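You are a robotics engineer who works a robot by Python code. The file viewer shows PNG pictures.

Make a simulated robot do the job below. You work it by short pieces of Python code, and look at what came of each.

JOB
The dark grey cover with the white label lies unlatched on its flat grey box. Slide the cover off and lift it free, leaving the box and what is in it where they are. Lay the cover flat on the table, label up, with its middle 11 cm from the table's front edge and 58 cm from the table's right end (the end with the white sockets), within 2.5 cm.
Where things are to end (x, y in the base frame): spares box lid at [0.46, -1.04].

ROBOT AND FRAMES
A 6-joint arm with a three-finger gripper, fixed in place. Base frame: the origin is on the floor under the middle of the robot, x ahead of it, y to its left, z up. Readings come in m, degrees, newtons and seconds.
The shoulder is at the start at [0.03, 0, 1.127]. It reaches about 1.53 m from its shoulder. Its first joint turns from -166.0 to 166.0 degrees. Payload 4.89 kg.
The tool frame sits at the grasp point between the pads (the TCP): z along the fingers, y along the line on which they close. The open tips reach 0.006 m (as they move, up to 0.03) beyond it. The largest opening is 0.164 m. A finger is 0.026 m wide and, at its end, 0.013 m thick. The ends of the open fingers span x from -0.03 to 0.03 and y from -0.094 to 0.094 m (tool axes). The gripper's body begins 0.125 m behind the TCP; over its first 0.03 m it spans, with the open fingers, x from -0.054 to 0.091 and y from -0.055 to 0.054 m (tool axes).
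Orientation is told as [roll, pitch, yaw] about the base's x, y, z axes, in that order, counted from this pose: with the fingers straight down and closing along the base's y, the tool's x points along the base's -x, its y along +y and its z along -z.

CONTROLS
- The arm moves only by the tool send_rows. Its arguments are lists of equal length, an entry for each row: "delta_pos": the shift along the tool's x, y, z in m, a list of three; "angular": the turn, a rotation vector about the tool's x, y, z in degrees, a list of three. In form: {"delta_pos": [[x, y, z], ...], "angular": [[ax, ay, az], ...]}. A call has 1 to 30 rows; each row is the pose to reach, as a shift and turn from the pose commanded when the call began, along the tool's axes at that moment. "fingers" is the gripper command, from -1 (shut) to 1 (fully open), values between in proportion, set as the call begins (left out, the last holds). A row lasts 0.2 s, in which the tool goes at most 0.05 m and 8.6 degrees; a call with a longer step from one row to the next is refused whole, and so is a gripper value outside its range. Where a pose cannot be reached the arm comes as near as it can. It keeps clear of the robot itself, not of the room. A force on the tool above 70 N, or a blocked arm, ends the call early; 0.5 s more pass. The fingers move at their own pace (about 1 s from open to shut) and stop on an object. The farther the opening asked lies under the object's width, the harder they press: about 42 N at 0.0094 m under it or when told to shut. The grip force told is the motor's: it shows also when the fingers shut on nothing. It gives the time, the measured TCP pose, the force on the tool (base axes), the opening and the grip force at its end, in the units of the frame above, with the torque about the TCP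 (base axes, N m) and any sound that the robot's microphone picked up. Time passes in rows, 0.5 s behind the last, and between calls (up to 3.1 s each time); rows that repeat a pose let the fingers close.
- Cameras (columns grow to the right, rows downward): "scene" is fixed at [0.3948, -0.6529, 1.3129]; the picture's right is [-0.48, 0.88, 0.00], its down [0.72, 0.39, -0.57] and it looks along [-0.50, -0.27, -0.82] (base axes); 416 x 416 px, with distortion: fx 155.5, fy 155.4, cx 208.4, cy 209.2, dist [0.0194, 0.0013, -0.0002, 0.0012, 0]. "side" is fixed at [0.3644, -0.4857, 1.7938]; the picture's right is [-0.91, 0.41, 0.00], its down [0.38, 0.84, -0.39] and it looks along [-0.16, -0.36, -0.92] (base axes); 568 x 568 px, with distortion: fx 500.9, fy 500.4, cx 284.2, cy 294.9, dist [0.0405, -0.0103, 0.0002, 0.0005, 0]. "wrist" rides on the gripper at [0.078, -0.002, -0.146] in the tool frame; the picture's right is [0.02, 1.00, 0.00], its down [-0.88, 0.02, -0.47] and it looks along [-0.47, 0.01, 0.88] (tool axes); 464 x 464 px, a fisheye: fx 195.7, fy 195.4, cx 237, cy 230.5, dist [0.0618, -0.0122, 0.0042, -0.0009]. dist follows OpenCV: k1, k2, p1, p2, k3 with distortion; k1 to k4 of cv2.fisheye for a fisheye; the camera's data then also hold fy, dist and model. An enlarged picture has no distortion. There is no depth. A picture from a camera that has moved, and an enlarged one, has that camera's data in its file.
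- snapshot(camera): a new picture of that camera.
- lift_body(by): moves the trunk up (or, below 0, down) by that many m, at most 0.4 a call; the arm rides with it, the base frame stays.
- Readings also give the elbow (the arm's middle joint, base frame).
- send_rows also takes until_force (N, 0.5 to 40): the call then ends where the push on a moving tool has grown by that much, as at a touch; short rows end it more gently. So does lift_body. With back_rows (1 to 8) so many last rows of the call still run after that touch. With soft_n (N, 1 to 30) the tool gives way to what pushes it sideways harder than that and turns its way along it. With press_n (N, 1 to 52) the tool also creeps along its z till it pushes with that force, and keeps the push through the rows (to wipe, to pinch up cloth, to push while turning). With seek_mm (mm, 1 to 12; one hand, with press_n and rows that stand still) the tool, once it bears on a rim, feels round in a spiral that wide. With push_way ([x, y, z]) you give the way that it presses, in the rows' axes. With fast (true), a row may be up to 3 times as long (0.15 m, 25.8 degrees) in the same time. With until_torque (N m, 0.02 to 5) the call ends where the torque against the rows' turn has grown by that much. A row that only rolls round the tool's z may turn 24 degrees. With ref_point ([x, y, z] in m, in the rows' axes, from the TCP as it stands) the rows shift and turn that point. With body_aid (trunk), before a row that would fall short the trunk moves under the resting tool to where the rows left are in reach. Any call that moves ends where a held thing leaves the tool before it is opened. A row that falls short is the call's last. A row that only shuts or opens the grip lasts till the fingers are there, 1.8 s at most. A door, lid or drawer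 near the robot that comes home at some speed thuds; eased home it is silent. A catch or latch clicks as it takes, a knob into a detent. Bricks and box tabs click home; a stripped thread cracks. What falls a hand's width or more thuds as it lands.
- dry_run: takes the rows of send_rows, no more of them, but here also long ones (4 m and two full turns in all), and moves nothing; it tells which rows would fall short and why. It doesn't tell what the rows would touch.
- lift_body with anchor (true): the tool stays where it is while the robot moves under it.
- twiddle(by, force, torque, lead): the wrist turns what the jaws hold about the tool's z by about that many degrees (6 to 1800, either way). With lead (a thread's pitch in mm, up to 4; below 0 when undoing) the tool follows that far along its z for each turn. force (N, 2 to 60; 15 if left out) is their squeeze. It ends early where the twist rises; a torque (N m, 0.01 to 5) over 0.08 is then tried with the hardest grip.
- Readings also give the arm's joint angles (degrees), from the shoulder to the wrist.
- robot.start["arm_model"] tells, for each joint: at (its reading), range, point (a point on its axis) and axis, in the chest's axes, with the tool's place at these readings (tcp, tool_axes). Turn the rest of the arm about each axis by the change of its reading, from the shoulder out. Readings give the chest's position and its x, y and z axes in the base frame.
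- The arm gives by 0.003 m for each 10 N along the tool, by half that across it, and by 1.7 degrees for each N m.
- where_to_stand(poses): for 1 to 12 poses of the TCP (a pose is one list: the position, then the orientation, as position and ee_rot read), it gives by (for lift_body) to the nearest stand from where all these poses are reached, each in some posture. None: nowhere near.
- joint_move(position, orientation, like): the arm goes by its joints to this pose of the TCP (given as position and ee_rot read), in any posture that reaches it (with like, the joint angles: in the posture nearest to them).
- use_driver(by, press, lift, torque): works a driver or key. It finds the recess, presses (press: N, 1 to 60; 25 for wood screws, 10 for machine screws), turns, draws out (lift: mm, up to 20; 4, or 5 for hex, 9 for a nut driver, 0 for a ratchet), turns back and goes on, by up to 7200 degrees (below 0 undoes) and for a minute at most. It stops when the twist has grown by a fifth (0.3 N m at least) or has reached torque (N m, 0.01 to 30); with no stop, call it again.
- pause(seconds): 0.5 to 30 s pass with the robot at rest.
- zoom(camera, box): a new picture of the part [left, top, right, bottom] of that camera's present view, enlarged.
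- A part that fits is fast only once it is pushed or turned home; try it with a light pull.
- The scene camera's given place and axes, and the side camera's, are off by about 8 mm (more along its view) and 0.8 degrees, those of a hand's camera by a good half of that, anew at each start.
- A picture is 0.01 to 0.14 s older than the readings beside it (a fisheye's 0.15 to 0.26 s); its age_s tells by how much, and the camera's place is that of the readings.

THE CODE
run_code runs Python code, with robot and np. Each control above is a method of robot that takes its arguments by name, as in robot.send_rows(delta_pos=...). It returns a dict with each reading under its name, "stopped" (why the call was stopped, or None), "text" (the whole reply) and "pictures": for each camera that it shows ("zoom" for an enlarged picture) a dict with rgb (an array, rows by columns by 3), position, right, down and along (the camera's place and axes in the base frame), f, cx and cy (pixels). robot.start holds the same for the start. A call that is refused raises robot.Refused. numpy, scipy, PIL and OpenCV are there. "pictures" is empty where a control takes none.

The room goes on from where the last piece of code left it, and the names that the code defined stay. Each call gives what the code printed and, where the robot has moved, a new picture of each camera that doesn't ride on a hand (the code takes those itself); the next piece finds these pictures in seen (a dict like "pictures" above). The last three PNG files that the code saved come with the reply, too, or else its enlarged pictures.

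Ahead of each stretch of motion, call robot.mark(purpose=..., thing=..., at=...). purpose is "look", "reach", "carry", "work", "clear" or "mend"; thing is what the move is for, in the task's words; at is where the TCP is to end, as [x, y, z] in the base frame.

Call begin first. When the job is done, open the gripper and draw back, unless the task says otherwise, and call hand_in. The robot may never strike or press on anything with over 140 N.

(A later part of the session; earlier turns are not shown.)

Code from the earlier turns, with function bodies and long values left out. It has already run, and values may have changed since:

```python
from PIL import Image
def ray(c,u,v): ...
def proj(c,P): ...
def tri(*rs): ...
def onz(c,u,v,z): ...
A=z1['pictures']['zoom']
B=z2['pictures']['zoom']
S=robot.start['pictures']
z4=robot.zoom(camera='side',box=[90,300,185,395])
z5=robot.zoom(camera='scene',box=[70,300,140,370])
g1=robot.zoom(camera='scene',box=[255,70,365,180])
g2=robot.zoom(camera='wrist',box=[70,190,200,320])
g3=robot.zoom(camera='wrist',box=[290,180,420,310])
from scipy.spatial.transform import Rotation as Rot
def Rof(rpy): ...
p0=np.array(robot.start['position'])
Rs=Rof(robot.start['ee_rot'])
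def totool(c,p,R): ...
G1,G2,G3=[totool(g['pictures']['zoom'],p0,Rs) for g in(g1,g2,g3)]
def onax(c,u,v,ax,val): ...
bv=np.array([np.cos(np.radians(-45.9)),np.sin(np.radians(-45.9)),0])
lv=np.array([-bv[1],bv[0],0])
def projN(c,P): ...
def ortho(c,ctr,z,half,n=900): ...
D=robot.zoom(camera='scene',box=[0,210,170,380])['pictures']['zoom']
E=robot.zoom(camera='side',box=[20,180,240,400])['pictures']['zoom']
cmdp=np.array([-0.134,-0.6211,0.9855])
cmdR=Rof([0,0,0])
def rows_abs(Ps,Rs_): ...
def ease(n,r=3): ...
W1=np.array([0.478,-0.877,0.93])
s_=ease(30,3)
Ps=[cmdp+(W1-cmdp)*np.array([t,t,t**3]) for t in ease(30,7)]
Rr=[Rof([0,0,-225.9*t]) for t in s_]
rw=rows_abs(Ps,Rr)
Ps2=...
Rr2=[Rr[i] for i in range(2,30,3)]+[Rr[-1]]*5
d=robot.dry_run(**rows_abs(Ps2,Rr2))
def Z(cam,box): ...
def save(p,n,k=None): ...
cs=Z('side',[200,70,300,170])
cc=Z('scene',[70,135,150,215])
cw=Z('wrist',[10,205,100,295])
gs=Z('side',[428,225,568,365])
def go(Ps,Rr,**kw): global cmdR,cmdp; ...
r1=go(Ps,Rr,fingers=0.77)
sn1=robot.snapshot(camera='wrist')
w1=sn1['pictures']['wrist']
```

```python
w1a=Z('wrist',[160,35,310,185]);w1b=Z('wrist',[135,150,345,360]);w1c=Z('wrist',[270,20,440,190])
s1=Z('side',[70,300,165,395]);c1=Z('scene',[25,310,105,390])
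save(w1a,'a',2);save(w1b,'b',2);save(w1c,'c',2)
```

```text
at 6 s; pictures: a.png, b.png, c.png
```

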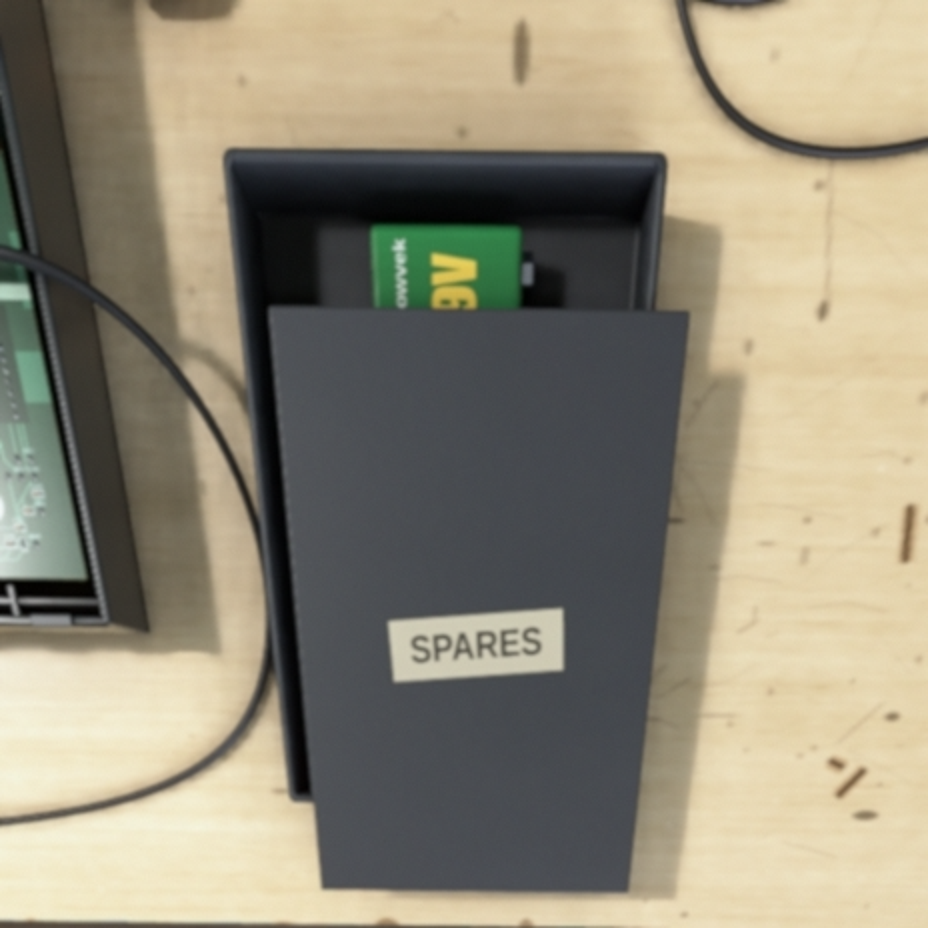

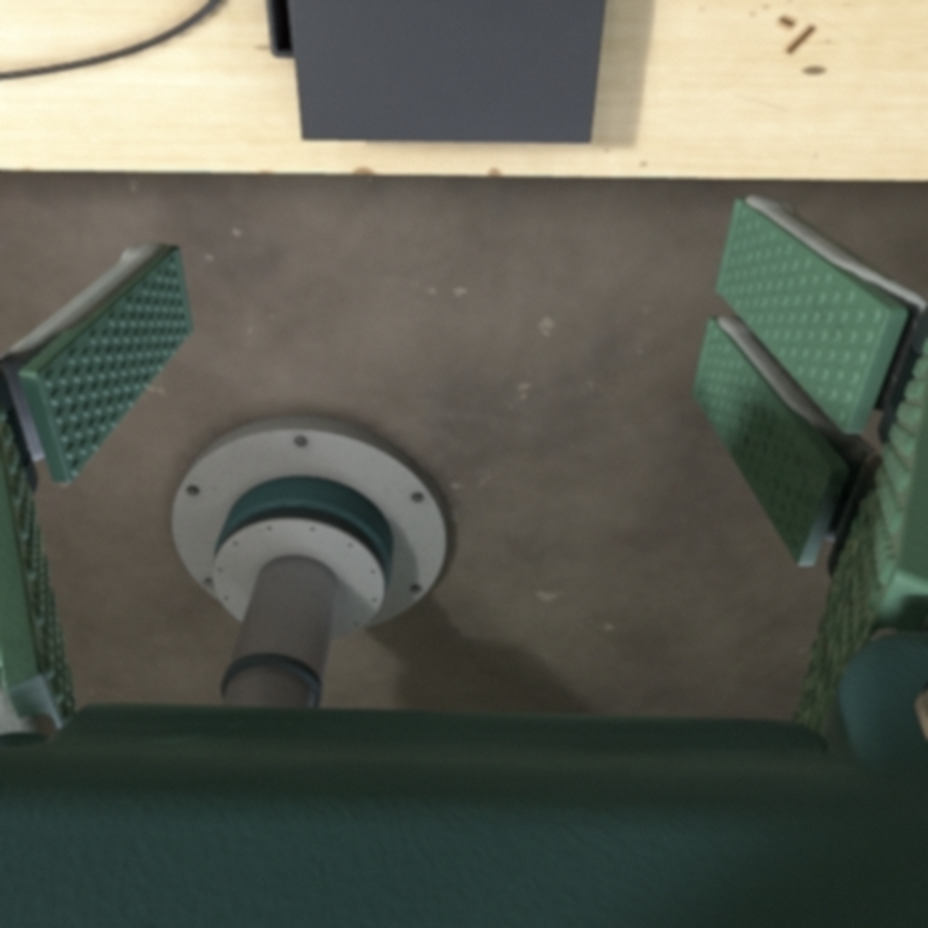

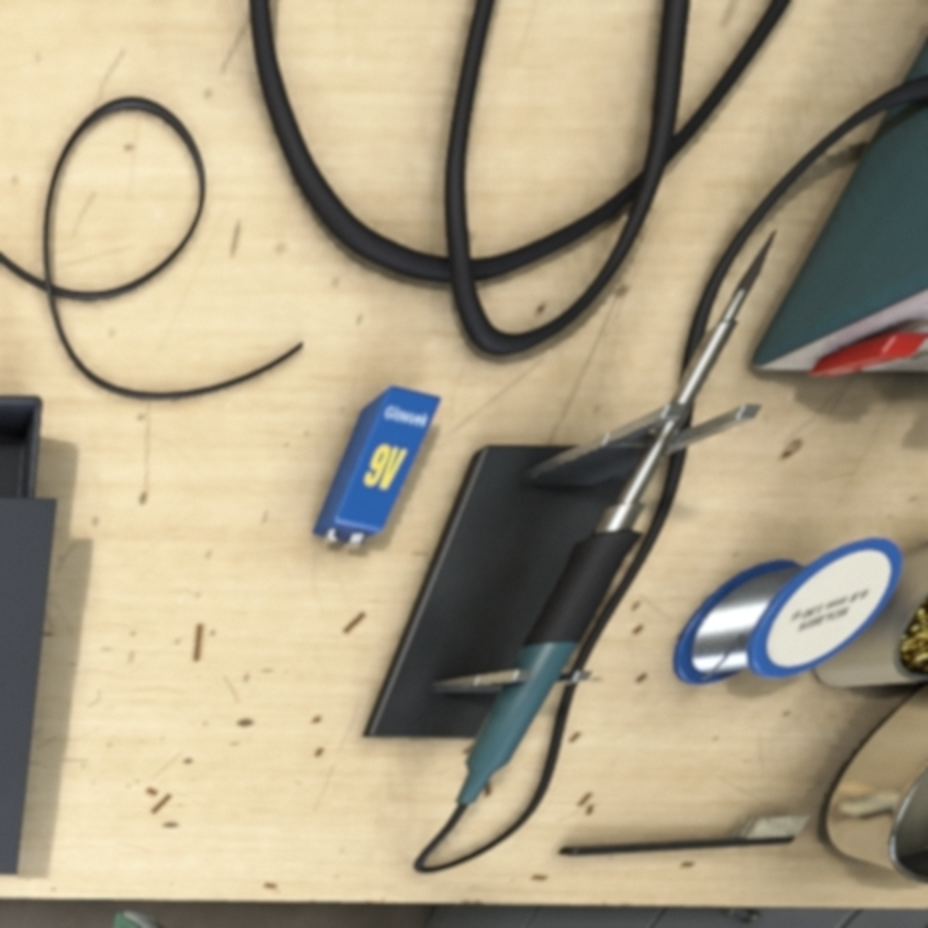

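```python
save(s1,'d');save(c1,'e',2);save(gs,'f')
```

```text
at 6 s; pictures: d.png, e.png, f.png
```

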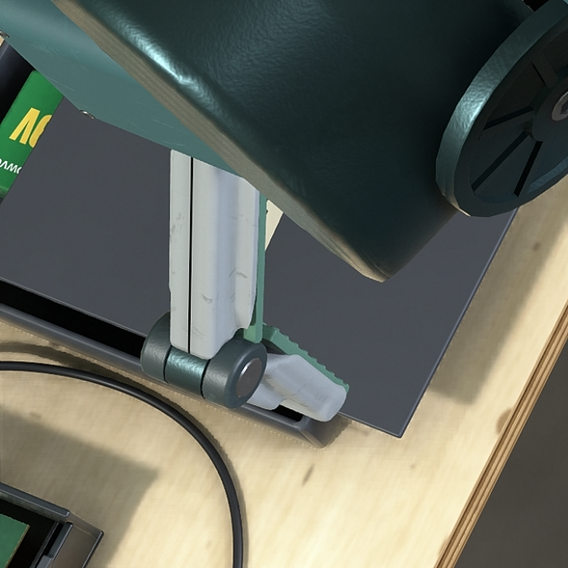

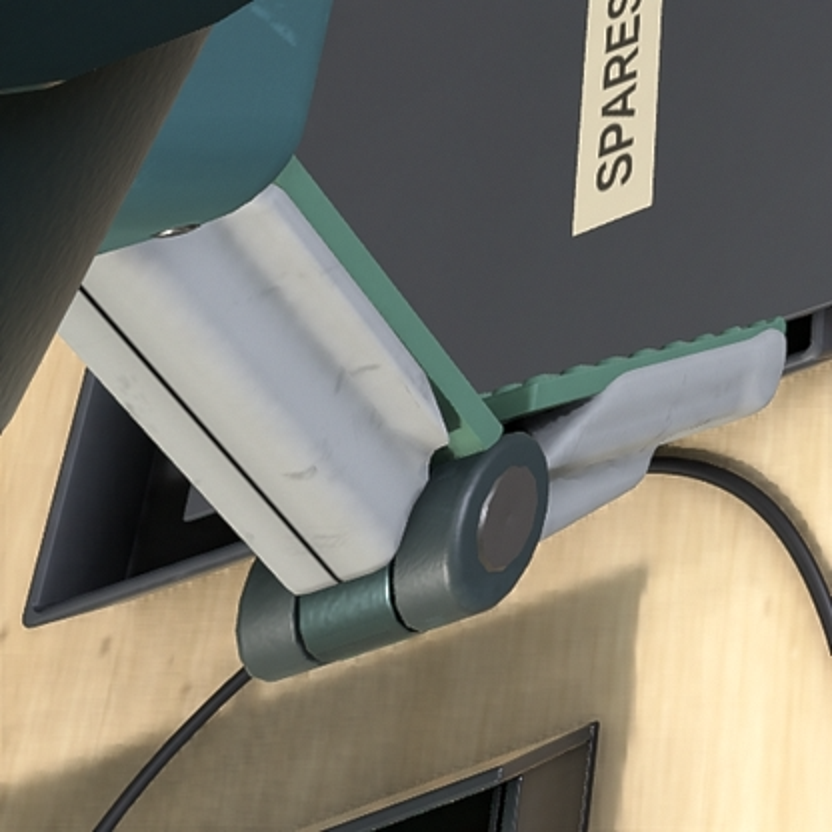

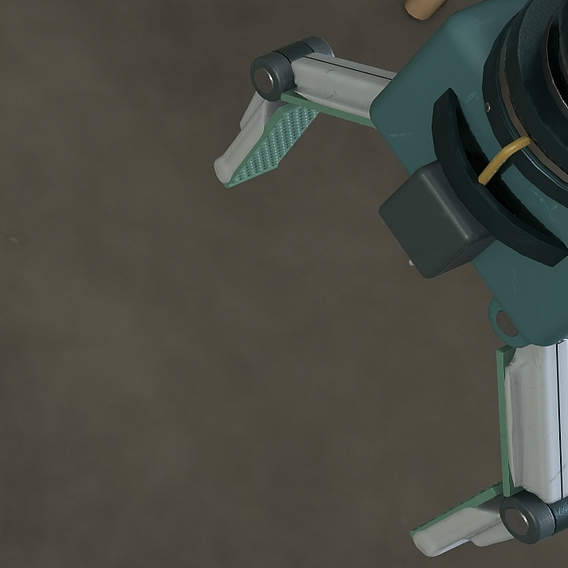

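```python
bs=Z('scene',[265,260,385,380]);bd=Z('side',[420,448,540,568])
save(bs,'a',2);save(bd,'b')
for uv in[(193,490),(301,441),(417,496),(415,588),(208,581)]:
    P=onz(w1b,uv[0]/2,uv[1]/2,0.03);print(P,np.hypot(*P[:2]),np.degrees(np.arctan2(P[1],P[0])))
for uv in[(83,46),(92,244)]:
    P=onz(g3['pictures']['zoom'],uv[0]/2,uv[1]/2,0.03);print(P,np.hypot(*P[:2]),np.degrees(np.arctan2(P[1],P[0])))
```

```text
[0.2369 0.0596 0.03  ] 0.24425269834615673 14.129072721304539
[ 0.1632 -0.1841  0.03  ] 0.24598745505430303 -48.43933292522636
[-0.0859 -0.2419  0.03  ] 0.2567282025540156 -109.54979296700066
[-0.2636 -0.0522  0.03  ] 0.26868374973176257 -168.80684008564702
[0.0658 0.2469 0.03  ] 0.25550073424747854 75.06582848490619
[-0.0639 -0.2305  0.03  ] 0.23924398399779115 -105.49843637671648
[ 0.1854 -0.1688  0.03  ] 0.2507471767776356 -42.30845673121679
at 6 s; pictures: a.png, b.png
```

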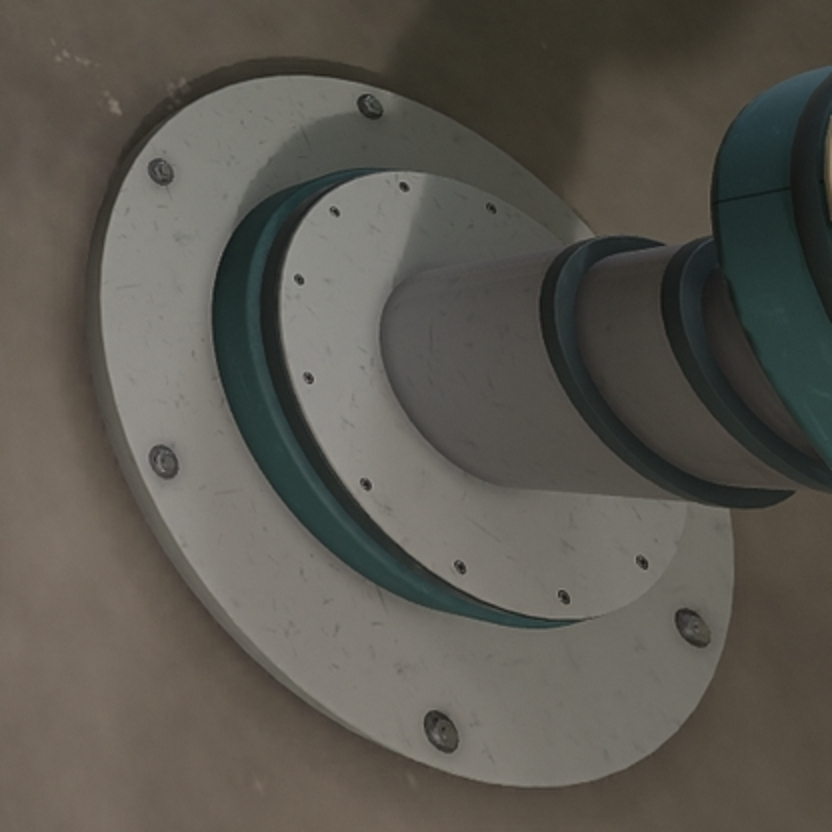

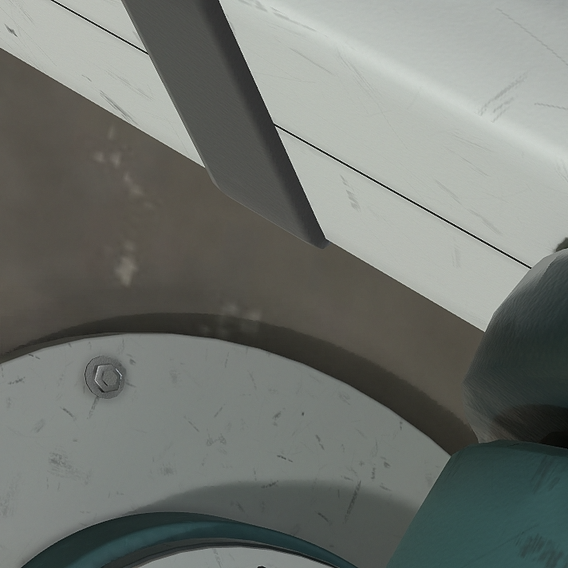

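```python
from scipy.optimize import least_squares
Z4=z4['pictures']['zoom'];Z5=z5['pictures']['zoom'];g1z,g2z,g3z=[g['pictures']['zoom'] for g in(g1,g2,g3)]
poses=[(p0,Rs,0.1637),(np.array(sn1['position']) if 'position' in sn1 else np.array(r1['position']),Rof(r1['ee_rot']),0.145)]
poses=[(np.array([-0.134,-0.6211,0.9855]),Rof([0,0,0]),0.1637),((W1+np.array(r1['position']))/2,Rof([0.05,-0.15,134.15]),0.145)]
def nrm(c,u,v,k=1):
    o,d=ray(c,(u+.5)/k-.5,(v+.5)/k-.5);M=np.array([c['right'],c['down'],c['along']]);q=M@d;return q/np.linalg.norm(q)
def northo(c,u,v):
    P=np.array([0.46,-1.04,0.783])-(u-450)*0.0005*lv-(v-450)*0.0005*bv
    q=np.array([c['right'],c['down'],c['along']])@(P-c['position']);return q/np.linalg.norm(q)
obs=[]
def ob(name,cam,c,u,v,k=1,sig=1.0):
    q=nrm(c,u,v,k);obs.append((name,cam,q,max(sig/c['f'],0.0007)))
k4=928/568;k5=928/416
ob('BR','side',A,225,118);ob('BR','scene',B,135,125);ob('BR',1,w1a,690,312,2)
ob('FR','side',Z4,724,190,k4);ob('FR','scene',B,323,72);ob('FR',1,w1a,628,892,2)
ob('FL','side',Z4,458,711,k4);ob('FL','scene',Z5,638,443,k5);ob('FL',1,w1a,322,888,2)
ob('BL','side',A,120,300);ob('BL','scene',B,98,296);ob('BL',1,w1a,269,307,2)
for i,(a,b,c) in enumerate(zip([(261,173),(339,196),(221,448),(144,424)],[(177,82),(270,47),(254,376),(153,416)],[(563,607),(564,670),(394,682),(388,621)])):
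    ob('L%d'%i,'side',Z4,*a,k4);ob('L%d'%i,'scene',Z5,*b,k5);ob('L%d'%i,1,w1a,*c,2)
for i,(a,b,c) in enumerate([((209,192),(204,194),(w1a,521,52)),((492,408),(484,404),(w1a,908,533)),((511,595),(504,588),(w1a,865,815)),((568,482),(559,476),(w1c,245,722)),((654,389),(643,384),(w1c,354,622)),((667,670),(657,660),(w1c,270,886)),((405,296),(398,295),(w1a,823,311))]):
    obs.append(('T%d'%i,'side',northo(E,*a),0.0008));obs.append(('T%d'%i,'scene',northo(D,*b),0.0012));ob('T%d'%i,1,*c,2)
ob('T7','side',cs,264,532);ob('T7','scene',cc,567,518,2);ob('T7',1,w1c,687,864,2)
ob('Tc','side',cs,477,239);ob('Tc','scene',cc,626,255,2);ob('Tc',0,cw,155,52,2)
ob('T8','side',Z4,310,773,k4);ob('T8','scene',Z5,523,613,k5)
ob('T9','side',Z4,881,134,k4);ob('T9',1,w1a,684,914,2)
for k,uv in zip([0,-1,-2,-3,1],[(193,490),(301,441),(417,496),(415,588),(208,581)]): ob(('bolt',k),1,w1b,*uv,2)
ob(('bolt',-2),0,g3z,83,46,2);ob(('bolt',-1),0,g3z,92,244,2)
for k,uv in zip([-3,-2,-1,0,1],[(370,106),(161,171),(164,461),(441,731),(693,627)]): ob(('bolt',k),'scene',bs,*uv,2)
ob(('bolt',-2),'side',bd,105,377)
# fingers: ('tip',pose,side,xindex)
def tips(pose,c,pts,k=2,which=range(6)):
    for j,uv in zip(which,pts): ob(('tip',pose,j),pose,c,*uv,k)
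tips(0,g2z,[(673,177),(697,300)],2,[0,1]);tips(0,g3z,[(190,199),(160,318),(148,355),(123,455)],2,[2,3,4,5])
tips(1,w1b,[(178,247),(193,328),(737,200),(716,288),(709,320),(693,392)])
ob(('tip',0,1),'scene',g1z,110,682,k5);ob(('tip',0,5),'scene',g1z,532,842,k5)
ob(('tip',0,1),'side',gs,228,187);ob(('tip',0,0),'side',gs,277,167);ob(('tip',0,5),'side',gs,411,532)
ob(('tip',1,1),'side',s1,349,388,sig=3);ob(('tip',1,1),'scene',c1,785,319,2,sig=2)
ob(('kn',0,-1,-1),'scene',g1z,122,501,k5);ob(('kn',0,1,-1),'scene',g1z,712,690,k5)
ob(('kn',0,-1,-1),'side',gs,263,79);ob(('kn',0,1,-1),'side',gs,516,523)
ob(('kn',1,-1,-1),'side',s1,250,378);ob(('kn',1,-1,-1),'scene',c1,507,518,2)
ob(('kn',0,-1,1),0,g2z,281,375,2);ob(('kn',0,1,1),0,g3z,581,365,2)
def orth(M):
    U,_,V=np.linalg.svd(M);return U@V
CM={k:(S[k]['position'],orth(np.array([S[k]['right'],S[k]['down'],S[k]['along']]).T)) for k in('scene','side')}
CM['w']=(np.array([0.078,-0.002,-0.146]),orth(np.array([G2['right'],G2['down'],G2['along']]).T))
def solve(ztip_sig=0.01,fsig=0.005,verbose=True):
    par={}
    def add(n,v,s): par[n]=(np.atleast_1d(np.array(v,float)),np.ones(np.size(v))*s)
    for k in('scene','side'): add(k+'t',[0,0,0],0.008);add(k+'r',[0,0,0],0.012);add(k+'f',0,fsig)
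    add('wt',[0,0,0],0.006);add('wr',[0,0,0],0.008);add('wf',0,fsig)
    for i in range(len(poses)): add('pt%d'%i,[0,0,0],0.0005);add('pr%d'%i,[0,0,0],0.002)
    add('lid',[0.543,-0.935,0.81,np.radians(-45.9),0.168,0.121],1);add('zt',0.78,1)
    add('bolt',[0.25,np.radians(15),0.03],[1,1,0.02]);add('bc',[0,0],0.002)
    add('ztip',0.006,ztip_sig);add('dy',0,0.001);add('fx',[0.013,0.017],0.0005);add('kn',[0.015,0.017,0.07],0.01);add('Lk',[0.09,0.038],0.005)
    names=sorted({o[0] for o in obs if isinstance(o[0],str) and o[0][0] in'LT'})
    for n in names: add(n,[0.5,-1.0] if n not in('Tc','T7') else [0,-1.3],10)
    keys=list(par);x0=np.concatenate([par[k][0] for k in keys]);sg=np.concatenate([par[k][1] for k in keys])
    def un(x):
        d={};i=0
        for k in keys: n=len(par[k][0]);d[k]=x[i:i+n];i+=n
        return d
    def res(x):
        d=un(x);out=[]
        PP=[(p+d['pt%d'%i],R@Rot.from_rotvec(d['pr%d'%i]).as_matrix(),o) for i,(p,R,o) in enumerate(poses)]
        cams={k:(CM[k][0]+d[k+'t'],CM[k][1]@Rot.from_rotvec(d[k+'r']).as_matrix(),d[k+'f'][0]) for k in('scene','side','w')}
        for i,(p,R,o) in enumerate(PP): cams[i]=(p+R@cams['w'][0],R@cams['w'][1],cams['w'][2])
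        L,yb=d['Lk']
        def zt(o): return d['ztip'][0]+np.sqrt(L*L-(o/2+d['kn'][1]-yb)**2)-np.sqrt(L*L-(0.1637/2+d['kn'][1]-yb)**2)
        lx,ly,lz,la,ll,lw=d['lid'];b=np.array([np.cos(la),np.sin(la),0]);l=np.array([-b[1],b[0],0]);h,c=d['fx']
        for n,cam,q,s in obs:
            if isinstance(n,str):
                if n[0]=='T':P=np.r_[d[n],d['zt']]
                elif n[0]=='L':P=np.r_[d[n],lz]
                else:P=np.array([lx,ly,lz])+b*ll/2*(1 if n[0]=='B' else -1)+l*lw/2*(1 if n[1]=='L' else -1)
            elif n[0]=='bolt':
                r,a,z=d['bolt'];a=a+n[1]*np.pi/3;P=np.array([r*np.cos(a)+d['bc'][0],r*np.sin(a)+d['bc'][1],z])
            elif n[0]=='tip':
                p,R,o=PP[n[1]];P=p+R@np.array([[h,-h,c+h,c-h,h-c,-c-h][n[2]],(o/2+d['dy'][0])*(-1 if n[2]<2 else 1),zt(o)])
            else:
                p,R,o=PP[n[1]];P=p+R@np.array([n[3]*(d['kn'][0]+(c if n[2]>0 else 0)),n[2]*(o/2+d['kn'][1]),zt(o)-d['kn'][2]])
            o_,Rc,f=cams[cam];v=Rc.T@(P-o_);v/=np.linalg.norm(v)
            if isinstance(cam,str): v=v*np.array([1+f,1+f,1]);v/=np.linalg.norm(v)
            else:
                th=np.arccos(v[2])*(1+f);v=np.r_[v[:2]/np.linalg.norm(v[:2])*np.sin(th),np.cos(th)]
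            out.append((v-q)/s)
        res.zt=zt
        return np.concatenate(out+[(x-x0)/sg])
    r=least_squares(res,x0,loss='soft_l1',f_scale=2,x_scale='jac');d=un(r.x);sd=un(np.sqrt(np.diag(np.linalg.inv(r.jac.T@r.jac))))
    e=np.linalg.norm(res(r.x)[:3*len(obs)].reshape(-1,3),axis=1)
    print('cost',r.cost,'worst',[(obs[i][0],obs[i][1],round(e[i],1)) for i in np.argsort(-e)[:6]])
    for k in keys:
        if (verbose and k[0] not in'LT') or k in('Tc','lid','zt','ztip','wt','Lk'):print(k,d[k],sd[k])
    print('tip z at .145,.125',res.zt(0.145),res.zt(0.125))
    return d
sol=solve();sol2=solve(0.001,0.005,False)
```

```text
cost 11.423840612129041 worst [(('tip', 1, 4), 1, np.float64(1.2)), (('tip', 0, 1), 0, np.float64(1.2)), (('bolt', 1), 1, np.float64(0.9)), (('tip', 1, 1), 1, np.float64(0.8)), (('tip', 0, 5), 'scene', np.float64(0.8)), (('tip', 1, 5), 1, np.float64(0.8))]
scenet [-0.0003  0.0004 -0.0056] [0.0017 0.001  0.0045]
scener [-0.0001  0.0017 -0.0062] [0.0022 0.0021 0.0012]
scenef [-0.001] [0.0026]
sidet [ 0.     -0.0027 -0.006 ] [0.0025 0.0018 0.005 ]
sider [-0.0009 -0.0031 -0.0118] [0.002  0.0022 0.0011]
sidef [0.0011] [0.0035]
wt [ 0.0011  0.0009 -0.0081] [0.0006 0.0004 0.0045]
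wr [ 0.0024 -0.0059 -0.0046] [0.0025 0.0019 0.0013]
wf [0.0002] [0.0026]
pt0 [-0.0001  0.      0.    ] [0.0005 0.0005 0.0005]
pr0 [ 0.0009  0.0005 -0.    ] [0.0018 0.0018 0.0017]
pt1 [-0. -0.  0.] [0.0005 0.0005 0.0005]
pr1 [-0.0002 -0.0008 -0.0005] [0.0017 0.0018 0.0017]
lid [ 0.5501 -0.9449  0.7836 -0.7825  0.1691  0.1243] [0.0008 0.0008 0.0046 0.0028 0.0007 0.0006]
zt [0.7544] [0.0047]
bolt [0.2546 0.24   0.0439] [0.0012 0.0043 0.0066]
bc [0.001  0.0002] [0.0015 0.0018]
ztip [0.0111] [0.0045]
dy [0.0006] [0.0003]
fx [0.0127 0.0171] [0.0002 0.0002]
kn [0.0143 0.0179 0.0705] [0.0005 0.0004 0.0007]
Lk [0.0897 0.0375] [0.0043 0.0032]
Tc [-0.0252 -1.3695] [0.0015 0.0024]
tip z at .145,.125 0.01896851827303568 0.025312055582328866
cost 12.035917182547543 worst [(('tip', 1, 4), 1, np.float64(1.2)), (('tip', 0, 1), 0, np.float64(1.2)), (('tip', 0, 5), 'scene', np.float64(0.9)), (('bolt', 1), 1, np.float64(0.9)), (('tip', 1, 1), 1, np.float64(0.8)), (('tip', 1, 5), 1, np.float64(0.8))]
wt [ 0.0011  0.0009 -0.0129] [0.0006 0.0004 0.0013]
lid [ 0.5501 -0.9449  0.7884 -0.7825  0.1691  0.1242] [0.0008 0.0008 0.0015 0.0028 0.0007 0.0006]
zt [0.7592] [0.0017]
ztip [0.0062] [0.001]
Lk [0.0896 0.0374] [0.0043 0.0032]
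Tc [-0.0252 -1.3697] [0.0015 0.0024]
tip z at .145,.125 0.014137765132645905 0.02050116021764334
at 6 s; pictures: none, as the robot has not moved
```

```python
sol=sol2
def cal(c,cam,d=None,pose=None):
    d=d or sol;k=cam if isinstance(cam,str) else 'w'
    o=CM[k][0]+d[k+'t'];R=CM[k][1]@Rot.from_rotvec(d[k+'r']).as_matrix()
    if k=='w':
        if pose is None: p,Rt=poses[cam][0]+d['pt%d'%cam],poses[cam][1]@Rot.from_rotvec(d['pr%d'%cam]).as_matrix()
        else: p,Rt=pose
        o=p+Rt@o;R=Rt@R
    n=dict(c);n.update(position=o,right=R[:,0],down=R[:,1],along=R[:,2]);return n
lc=sol['lid'][:3].copy();la=sol['lid'][3];b_=np.array([np.cos(la),np.sin(la),0]);l_=np.array([-b_[1],b_[0],0])
def loc(P): d=P-lc;return np.array([d@b_,d@l_,P[2]])
Wa=cal(w1a,1);Wc=cal(w1c,1);Ac=cal(A,'side');Bc=cal(B,'scene');Z4c=cal(Z4,'side');Z5c=cal(Z5,'scene')
for n,rs in[('box FL',[ray(Wa,291/2,800/2),ray(Z4c,300/k4,706/k4),ray(Z5c,468/k5,570/k5)]),('box BL',[ray(Wa,226/2,150/2),ray(Ac,66,295),ray(Bc,52,326)]),('box BR',[ray(Wa,666/2,155/2),ray(Ac,173,116),ray(Bc,96,149)])]:
    P,e=tri(*rs);print(n,loc(P),np.array(e))
zt=sol['zt'][0]
print('battery',loc(onz(Wc,313/2,533/2,zt)),loc(onz(Wc,360/2,410/2,zt)))
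print('wire',loc(onz(Wc,160/2,399/2,zt)),'stand',loc(onz(Wc,364/2,736/2,zt)))
e1=onz(cal(w1b,1),10/2,171/2,zt);e2=onz(cal(w1b,1),920/2,182/2,zt);print('edge',loc(e1),loc(e2),loc(np.r_[sol['Tc'],zt]))
print('target given',loc(np.array([0.46,-1.04,zt])),'by measure',loc(np.r_[sol['Tc'],zt]+0.58*l_+0.11*b_))
```

```text
box FL [-0.0516  0.0724  0.7832] [0.0002 0.0005 0.0004]
box BL [0.1177 0.071  0.7841] [0.0002 0.0004 0.0003]
box BR [ 0.1166 -0.0522  0.7857] [0.0003 0.0001 0.0003]
battery [ 0.0826 -0.2015  0.7592] [ 0.1252 -0.2064  0.7592]
wire [ 0.1282 -0.1117  0.7592] stand [-0.007  -0.2685  0.7592]
edge [-0.1075  0.2119  0.7592] [-0.1084 -0.2296  0.7592] [-0.1085 -0.7069  0.7592]
target given [ 0.0031 -0.1309  0.7592] by measure [ 0.0015 -0.1269  0.7592]
at 6 s; pictures: none, as the robot has not moved
```

```python
hs=Z('scene',[18,213,98,293]);hd=Z('side',[115,270,210,365])
save(hs,'a');save(hd,'b')
for d in(sol2,):
    az=np.radians(-62.8);ax=np.array([-np.sin(az),np.cos(az),0])
    for t in(0.03,0.04,0.05,0.06):
        P=poses[1][0]+[0,0,0.297]+t*ax
        print(t,proj(cal(hs,'scene',d),P),proj(cal(hs,'scene',d),P+[0,0,0.009]),proj(cal(hd,'side',d),P))
```

```text
0.03 [-1742.2077   474.6181] [-2056.2826   466.2239] [-322.9126  -51.8974]
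0.04 [-1981.704    619.6323] [-2356.7261   628.7898] [-359.4245  -18.7898]
0.05 [-2266.5564   792.1093] [-2722.0539   826.4636] [-396.2933   14.6413]
0.06 [-2610.9967  1000.6667] [-3175.8288  1071.995 ] [-433.5243   48.4009]
at 6 s; pictures: a.png, b.png
```

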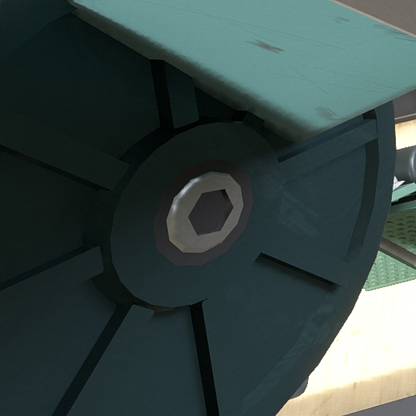

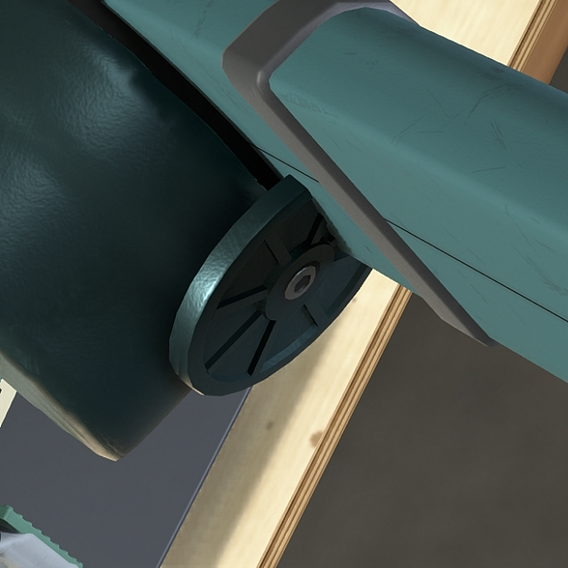

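```python
P,e=tri(ray(cal(hs,'scene'),205,212),ray(cal(hd,'side'),301,282));print(P,e,P-poses[1][0],np.degrees(np.arctan2(P[1],P[0]-0.03)))
```

```text
[ 0.4087 -0.7398  1.225 ] [np.float64(8.805776361499521e-05), np.float64(8.805776361484823e-05)] [-0.0694  0.137   0.2946] -62.889800636301786
at 6 s; pictures: none, as the robot has not moved
```

```python
yaw=180+np.degrees(la)
Gp=lc-0.0715*b_;Gp[2]=0.8028
print(Gp,yaw)
n=8;ts=ease(n,3)
Ps=[cmdp+(Gp-cmdp)*np.array([1-(1-t)**2,1-(1-t)**2,t]) for t in ts]
Rr=[Rof([0,0,134.1+(yaw-134.1)*t]) for t in ts]
robot.mark(purpose='reach',thing='dark grey cover',at=Gp.tolist())
r2=go(Ps,Rr)
w2=robot.snapshot(camera='wrist')['pictures']['wrist']
w2a=Z('wrist',[135,130,335,330]);s2=Z('side',[85,315,180,410])
save(w2,'a',2);save(w2a,'b',2);save(s2,'c')
```

```text
[ 0.4994 -0.8945  0.8028] 135.16680477397153
time: 8.5
position: [0.4986, -0.8955, 0.8028]
ee_rot: [-0.2, 0.2, 135.2]
ft_force: [0.3, 0.3, 0.0]
wrist_torque: [-0.03, 0.01, 0.01]
opening: 0.145
grasp_force: 0.0
joint angles: [62.4, 56.3, 0.0, 130.6, 0.2, 89.8, 162.4]
elbow: [0.2573, -0.4369, 1.4571]
joints allow a turn about the tool's z of: [10.0, -330.0]
trunk travel left (down, up): [-0.174, 0.216]
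chest position: [-0.0001, -0.0001, 1.1267]
chest axes: [[1.0, 0.0, 0.0001], [0.0, 1.0, -0.0001], [-0.0001, 0.0001, 1.0]]
at 8 s; pictures: scene, side, a.png, b.png, c.png
```

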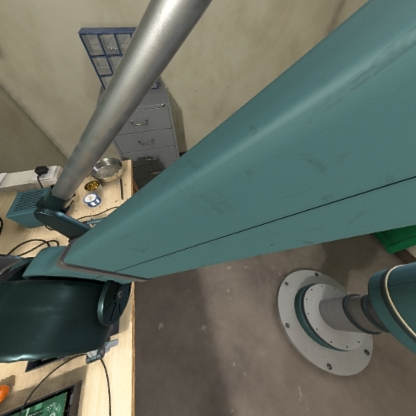

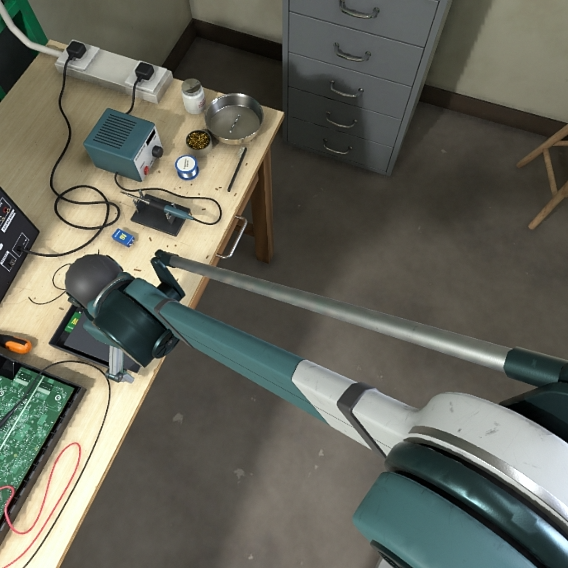

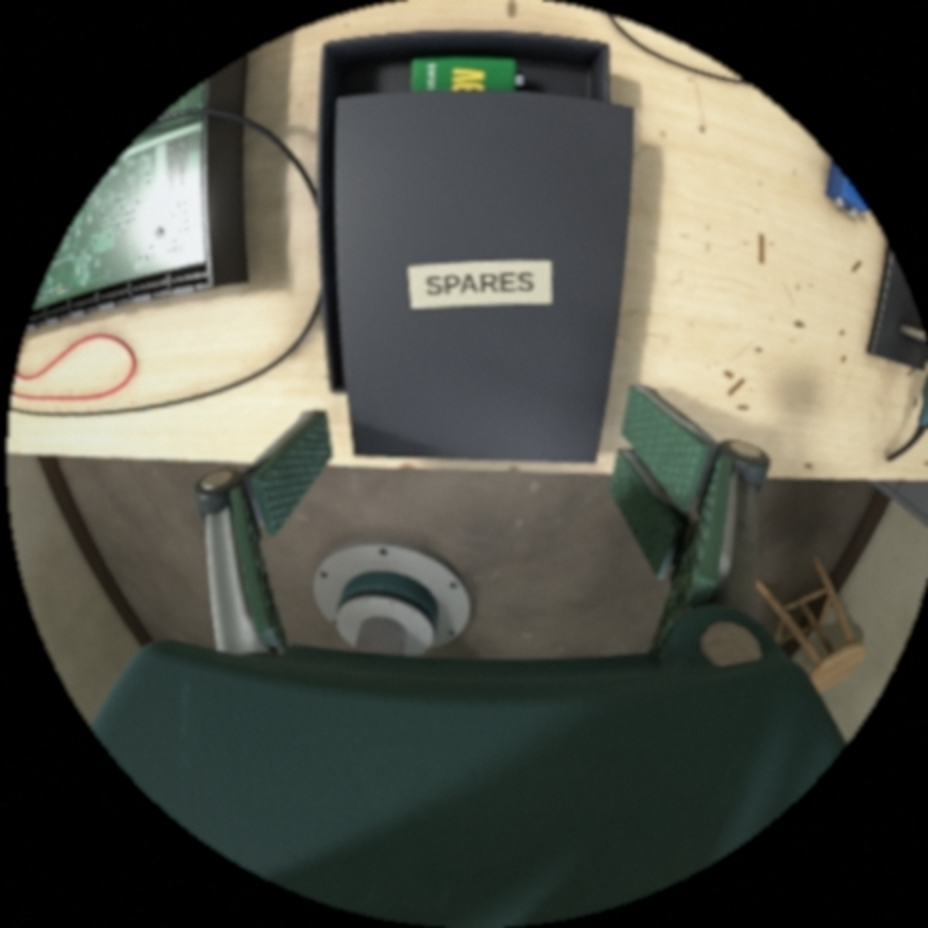

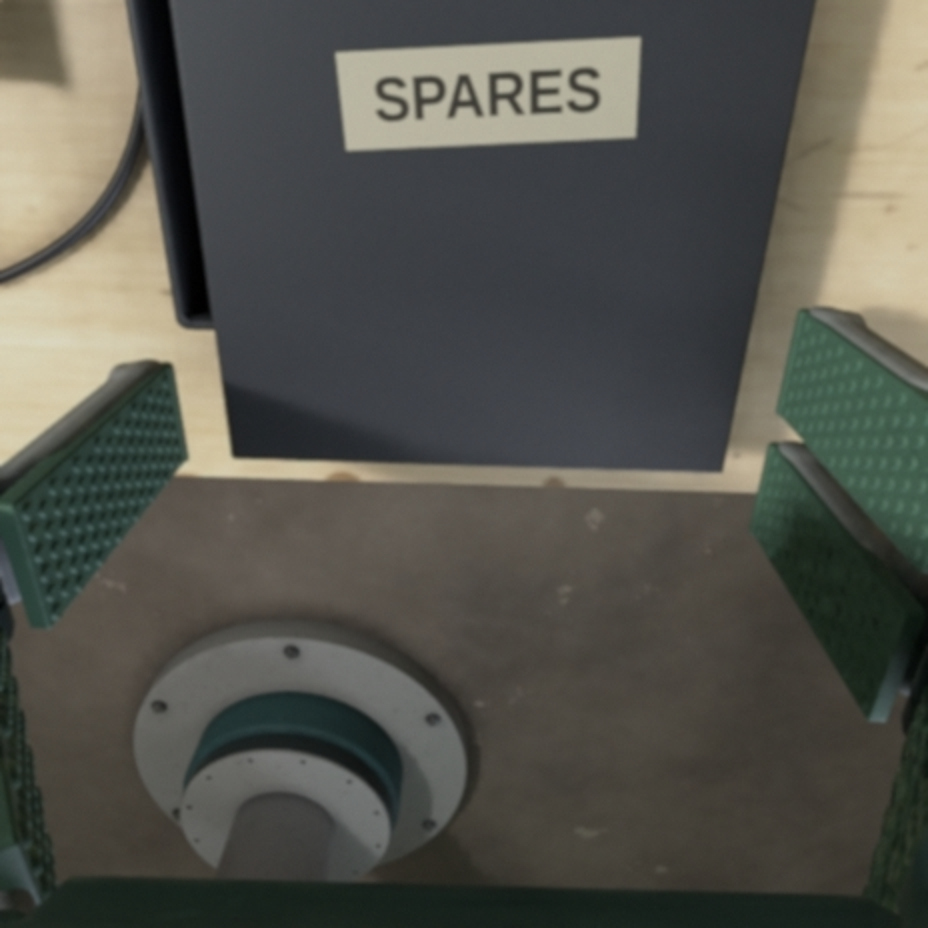

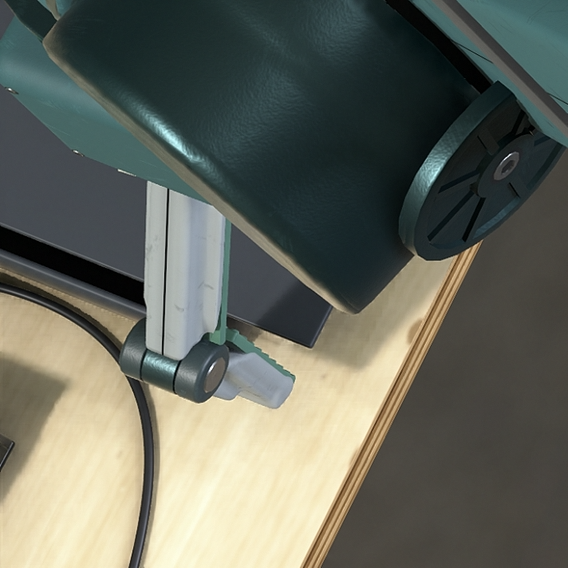

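```python
poses.append(((Gp+np.array(r2['position']))/2,Rof([-0.1,0.1,135.18]),0.145))
ob('FL',2,w2a,233,457,2);ob('FR',2,w2a,722,471,2)
for i,uv in enumerate([(641,36),(637,138),(345,151),(335,51)]): ob('L%d'%i,2,w2a,*uv,2)
ob('BL',2,w2,337,97,2,sig=0.7);ob('BR',2,w2,633,108,2,sig=0.7)
ob('T1',2,w2,762,248,2,sig=.7);ob('T2',2,w2,743,407,2,sig=.7);ob('T3',2,w2,799,324,2,sig=.7)
for k,uv in zip([0,-1,-2,-3],[(159,706),(291,652),(433,718),(429,824)]): ob(('bolt',k),2,w2a,*uv,2)
tips(2,w2a,[(172,364),(188,457),(801,309),(777,411),(769,446),(751,527)])
ob(('kn',2,-1,-1),'side',s2,214,375);ob(('tip',2,1),'side',s2,296,377,sig=3)
sol=solve(0.001,0.005,False)
lc=sol['lid'][:3].copy();la=sol['lid'][3];b_=np.array([np.cos(la),np.sin(la),0]);l_=np.array([-b_[1],b_[0],0])
pp=poses[2][0]+sol['pt2'];RR=poses[2][1]@Rot.from_rotvec(sol['pr2']).as_matrix()
print(loc(pp),loc(pp+RR@[0,-0.062,0.0208]),loc(pp+RR@[0,0.062,0.0208]))
```

```text
cost 18.675740697429084 worst [(('tip', 1, 4), 1, np.float64(1.2)), (('tip', 0, 1), 0, np.float64(1.1)), (('tip', 2, 4), 2, np.float64(1.1)), (('bolt', 1), 1, np.float64(1.1)), ('BL', 2, np.float64(1.0)), (('tip', 2, 5), 2, np.float64(1.0))]
wt [ 0.0007  0.0011 -0.0131] [0.0005 0.0004 0.0013]
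lid [ 0.5501 -0.9457  0.7884 -0.7832  0.1692  0.1243] [0.0005 0.0005 0.0013 0.0023 0.0006 0.0005]
zt [0.759] [0.0015]
ztip [0.0062] [0.001]
Lk [0.0896 0.0374] [0.0043 0.003 ]
Tc [-0.0262 -1.3709] [0.0013 0.0021]
tip z at .145,.125 0.014135362265071755 0.020494078412750985
[-0.0722  0.0003  0.8026] [-0.0721  0.0623  0.782 ] [-0.0721 -0.0617  0.7817]
at 8 s; pictures: none, as the robot has not moved
```

```python
r3=go([cmdp]*2,[cmdR]*2,fingers=0.41)
w3=robot.snapshot(camera='wrist')['pictures']['wrist']
w3a=Z('wrist',[135,130,335,330]);s3=Z('side',[85,315,180,410])
save(w3,'a',2);save(w3a,'b',2);save(s3,'c')
```

```text
time: 9.6
position: [0.4987, -0.8957, 0.8031]
ee_rot: [-0.2, 0.1, 135.2]
ft_force: [0.4, 0.7, 1.5]
mean force: [-0.12, 0.19, 0.4]
wrist_torque: [-0.12, -0.06, -0.01]
opening: 0.1254
grasp_force: 37.3
joint angles: [62.4, 56.3, 0.0, 130.5, 0.2, 89.9, 162.4]
elbow: [0.2573, -0.4369, 1.4571]
joints allow a turn about the tool's z of: [10.0, -330.0]
trunk travel left (down, up): [-0.174, 0.216]
chest position: [0.0, -0.0002, 1.1267]
chest axes: [[1.0, 0.0, 0.0], [0.0, 1.0, 0.0], [0.0, 0.0, 1.0]]
at 10 s; pictures: scene, side, a.png, b.png, c.png
```

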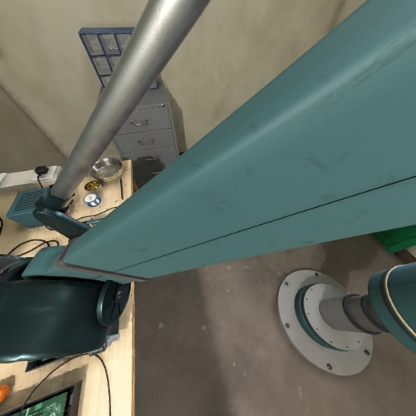

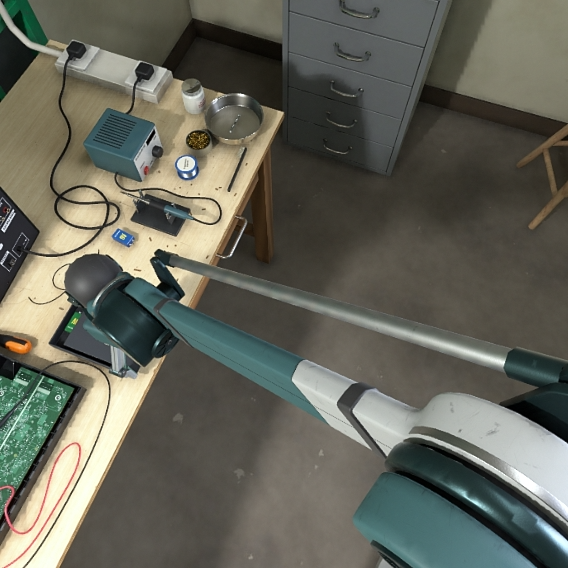

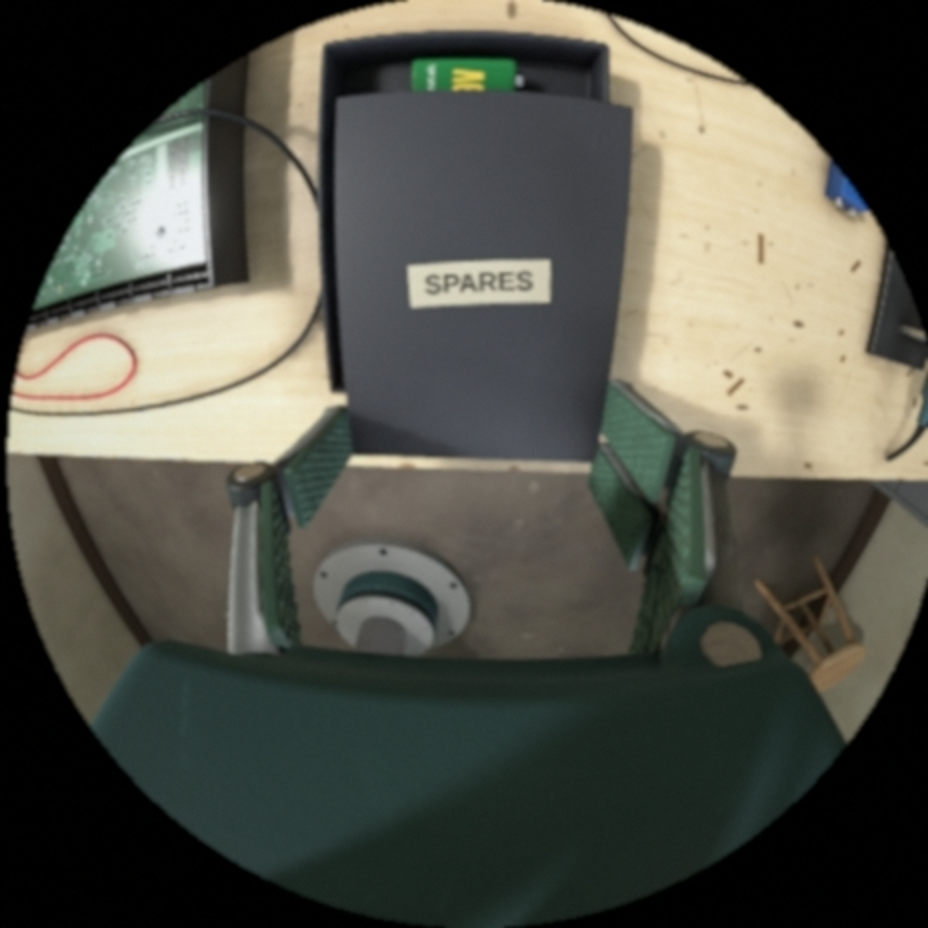

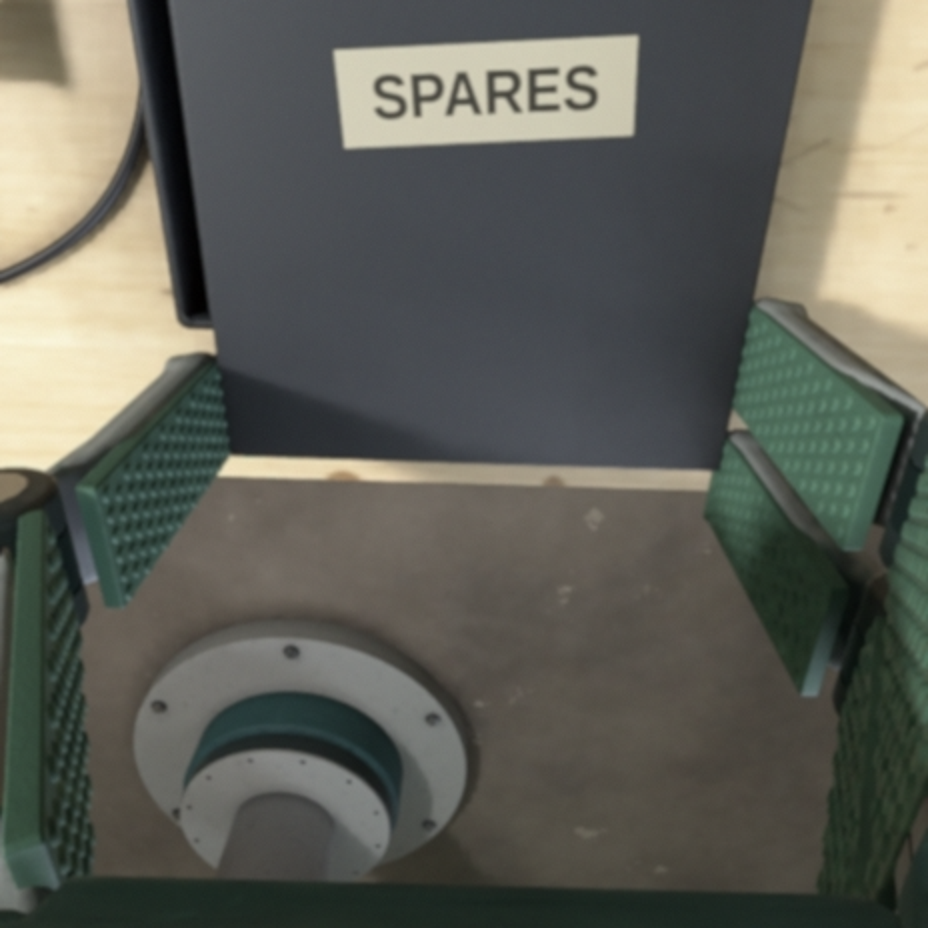

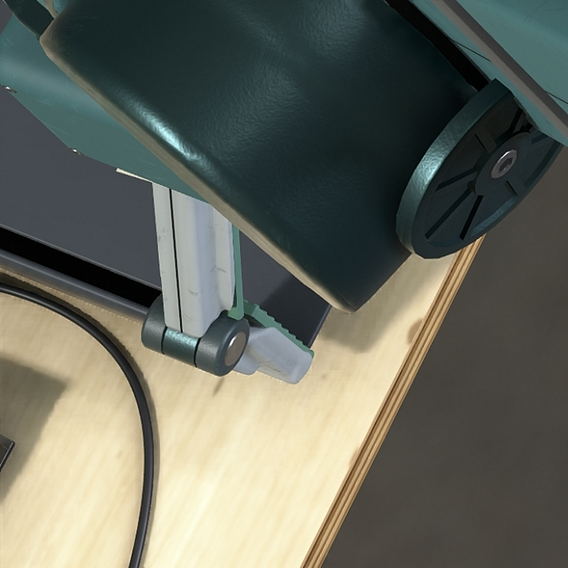

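```python
up=np.array([0,0,1.]);g0=cmdp.copy()
path=[(0.003,0.0005),(0.009,0.0008),(0.017,0.001),(0.026,0.001),(0.034,0.001),(0.041,0.002),(0.045,0.007),(0.047,0.014),(0.047,0.021),(0.047,0.025)]
Ps=[g0-a*b_+h*up for a,h in path]
robot.mark(purpose='work',thing='dark grey cover: slide it off and lift it free',at=Ps[-1].tolist())
r4=go(Ps,[cmdR]*len(Ps))
w4=robot.snapshot(camera='wrist')['pictures']['wrist']
w4a=Z('wrist',[135,130,335,330]);s4=Z('side',[40,280,180,420])
save(w4,'a',2);save(w4a,'b',2);save(s4,'c')
```

```text
time: 11.9
position: [0.4649, -0.8609, 0.8281]
ee_rot: [-0.3, -0.3, 135.2]
ft_force: [0.6, -0.3, 0.4]
wrist_torque: [-0.01, 0.03, 0.03]
opening: 0.1254
grasp_force: 36.7
joint angles: [63.2, 51.5, 0.0, 132.7, 0.2, 90.3, 161.6]
elbow: [0.2376, -0.4106, 1.4947]
joints allow a turn about the tool's z of: [10.0, -330.0]
trunk travel left (down, up): [-0.174, 0.216]
chest position: [-0.0001, -0.0001, 1.1267]
chest axes: [[1.0, 0.0, 0.0001], [0.0, 1.0, -0.0001], [-0.0001, 0.0001, 1.0]]
at 12 s; pictures: scene, side, a.png, b.png, c.png
```

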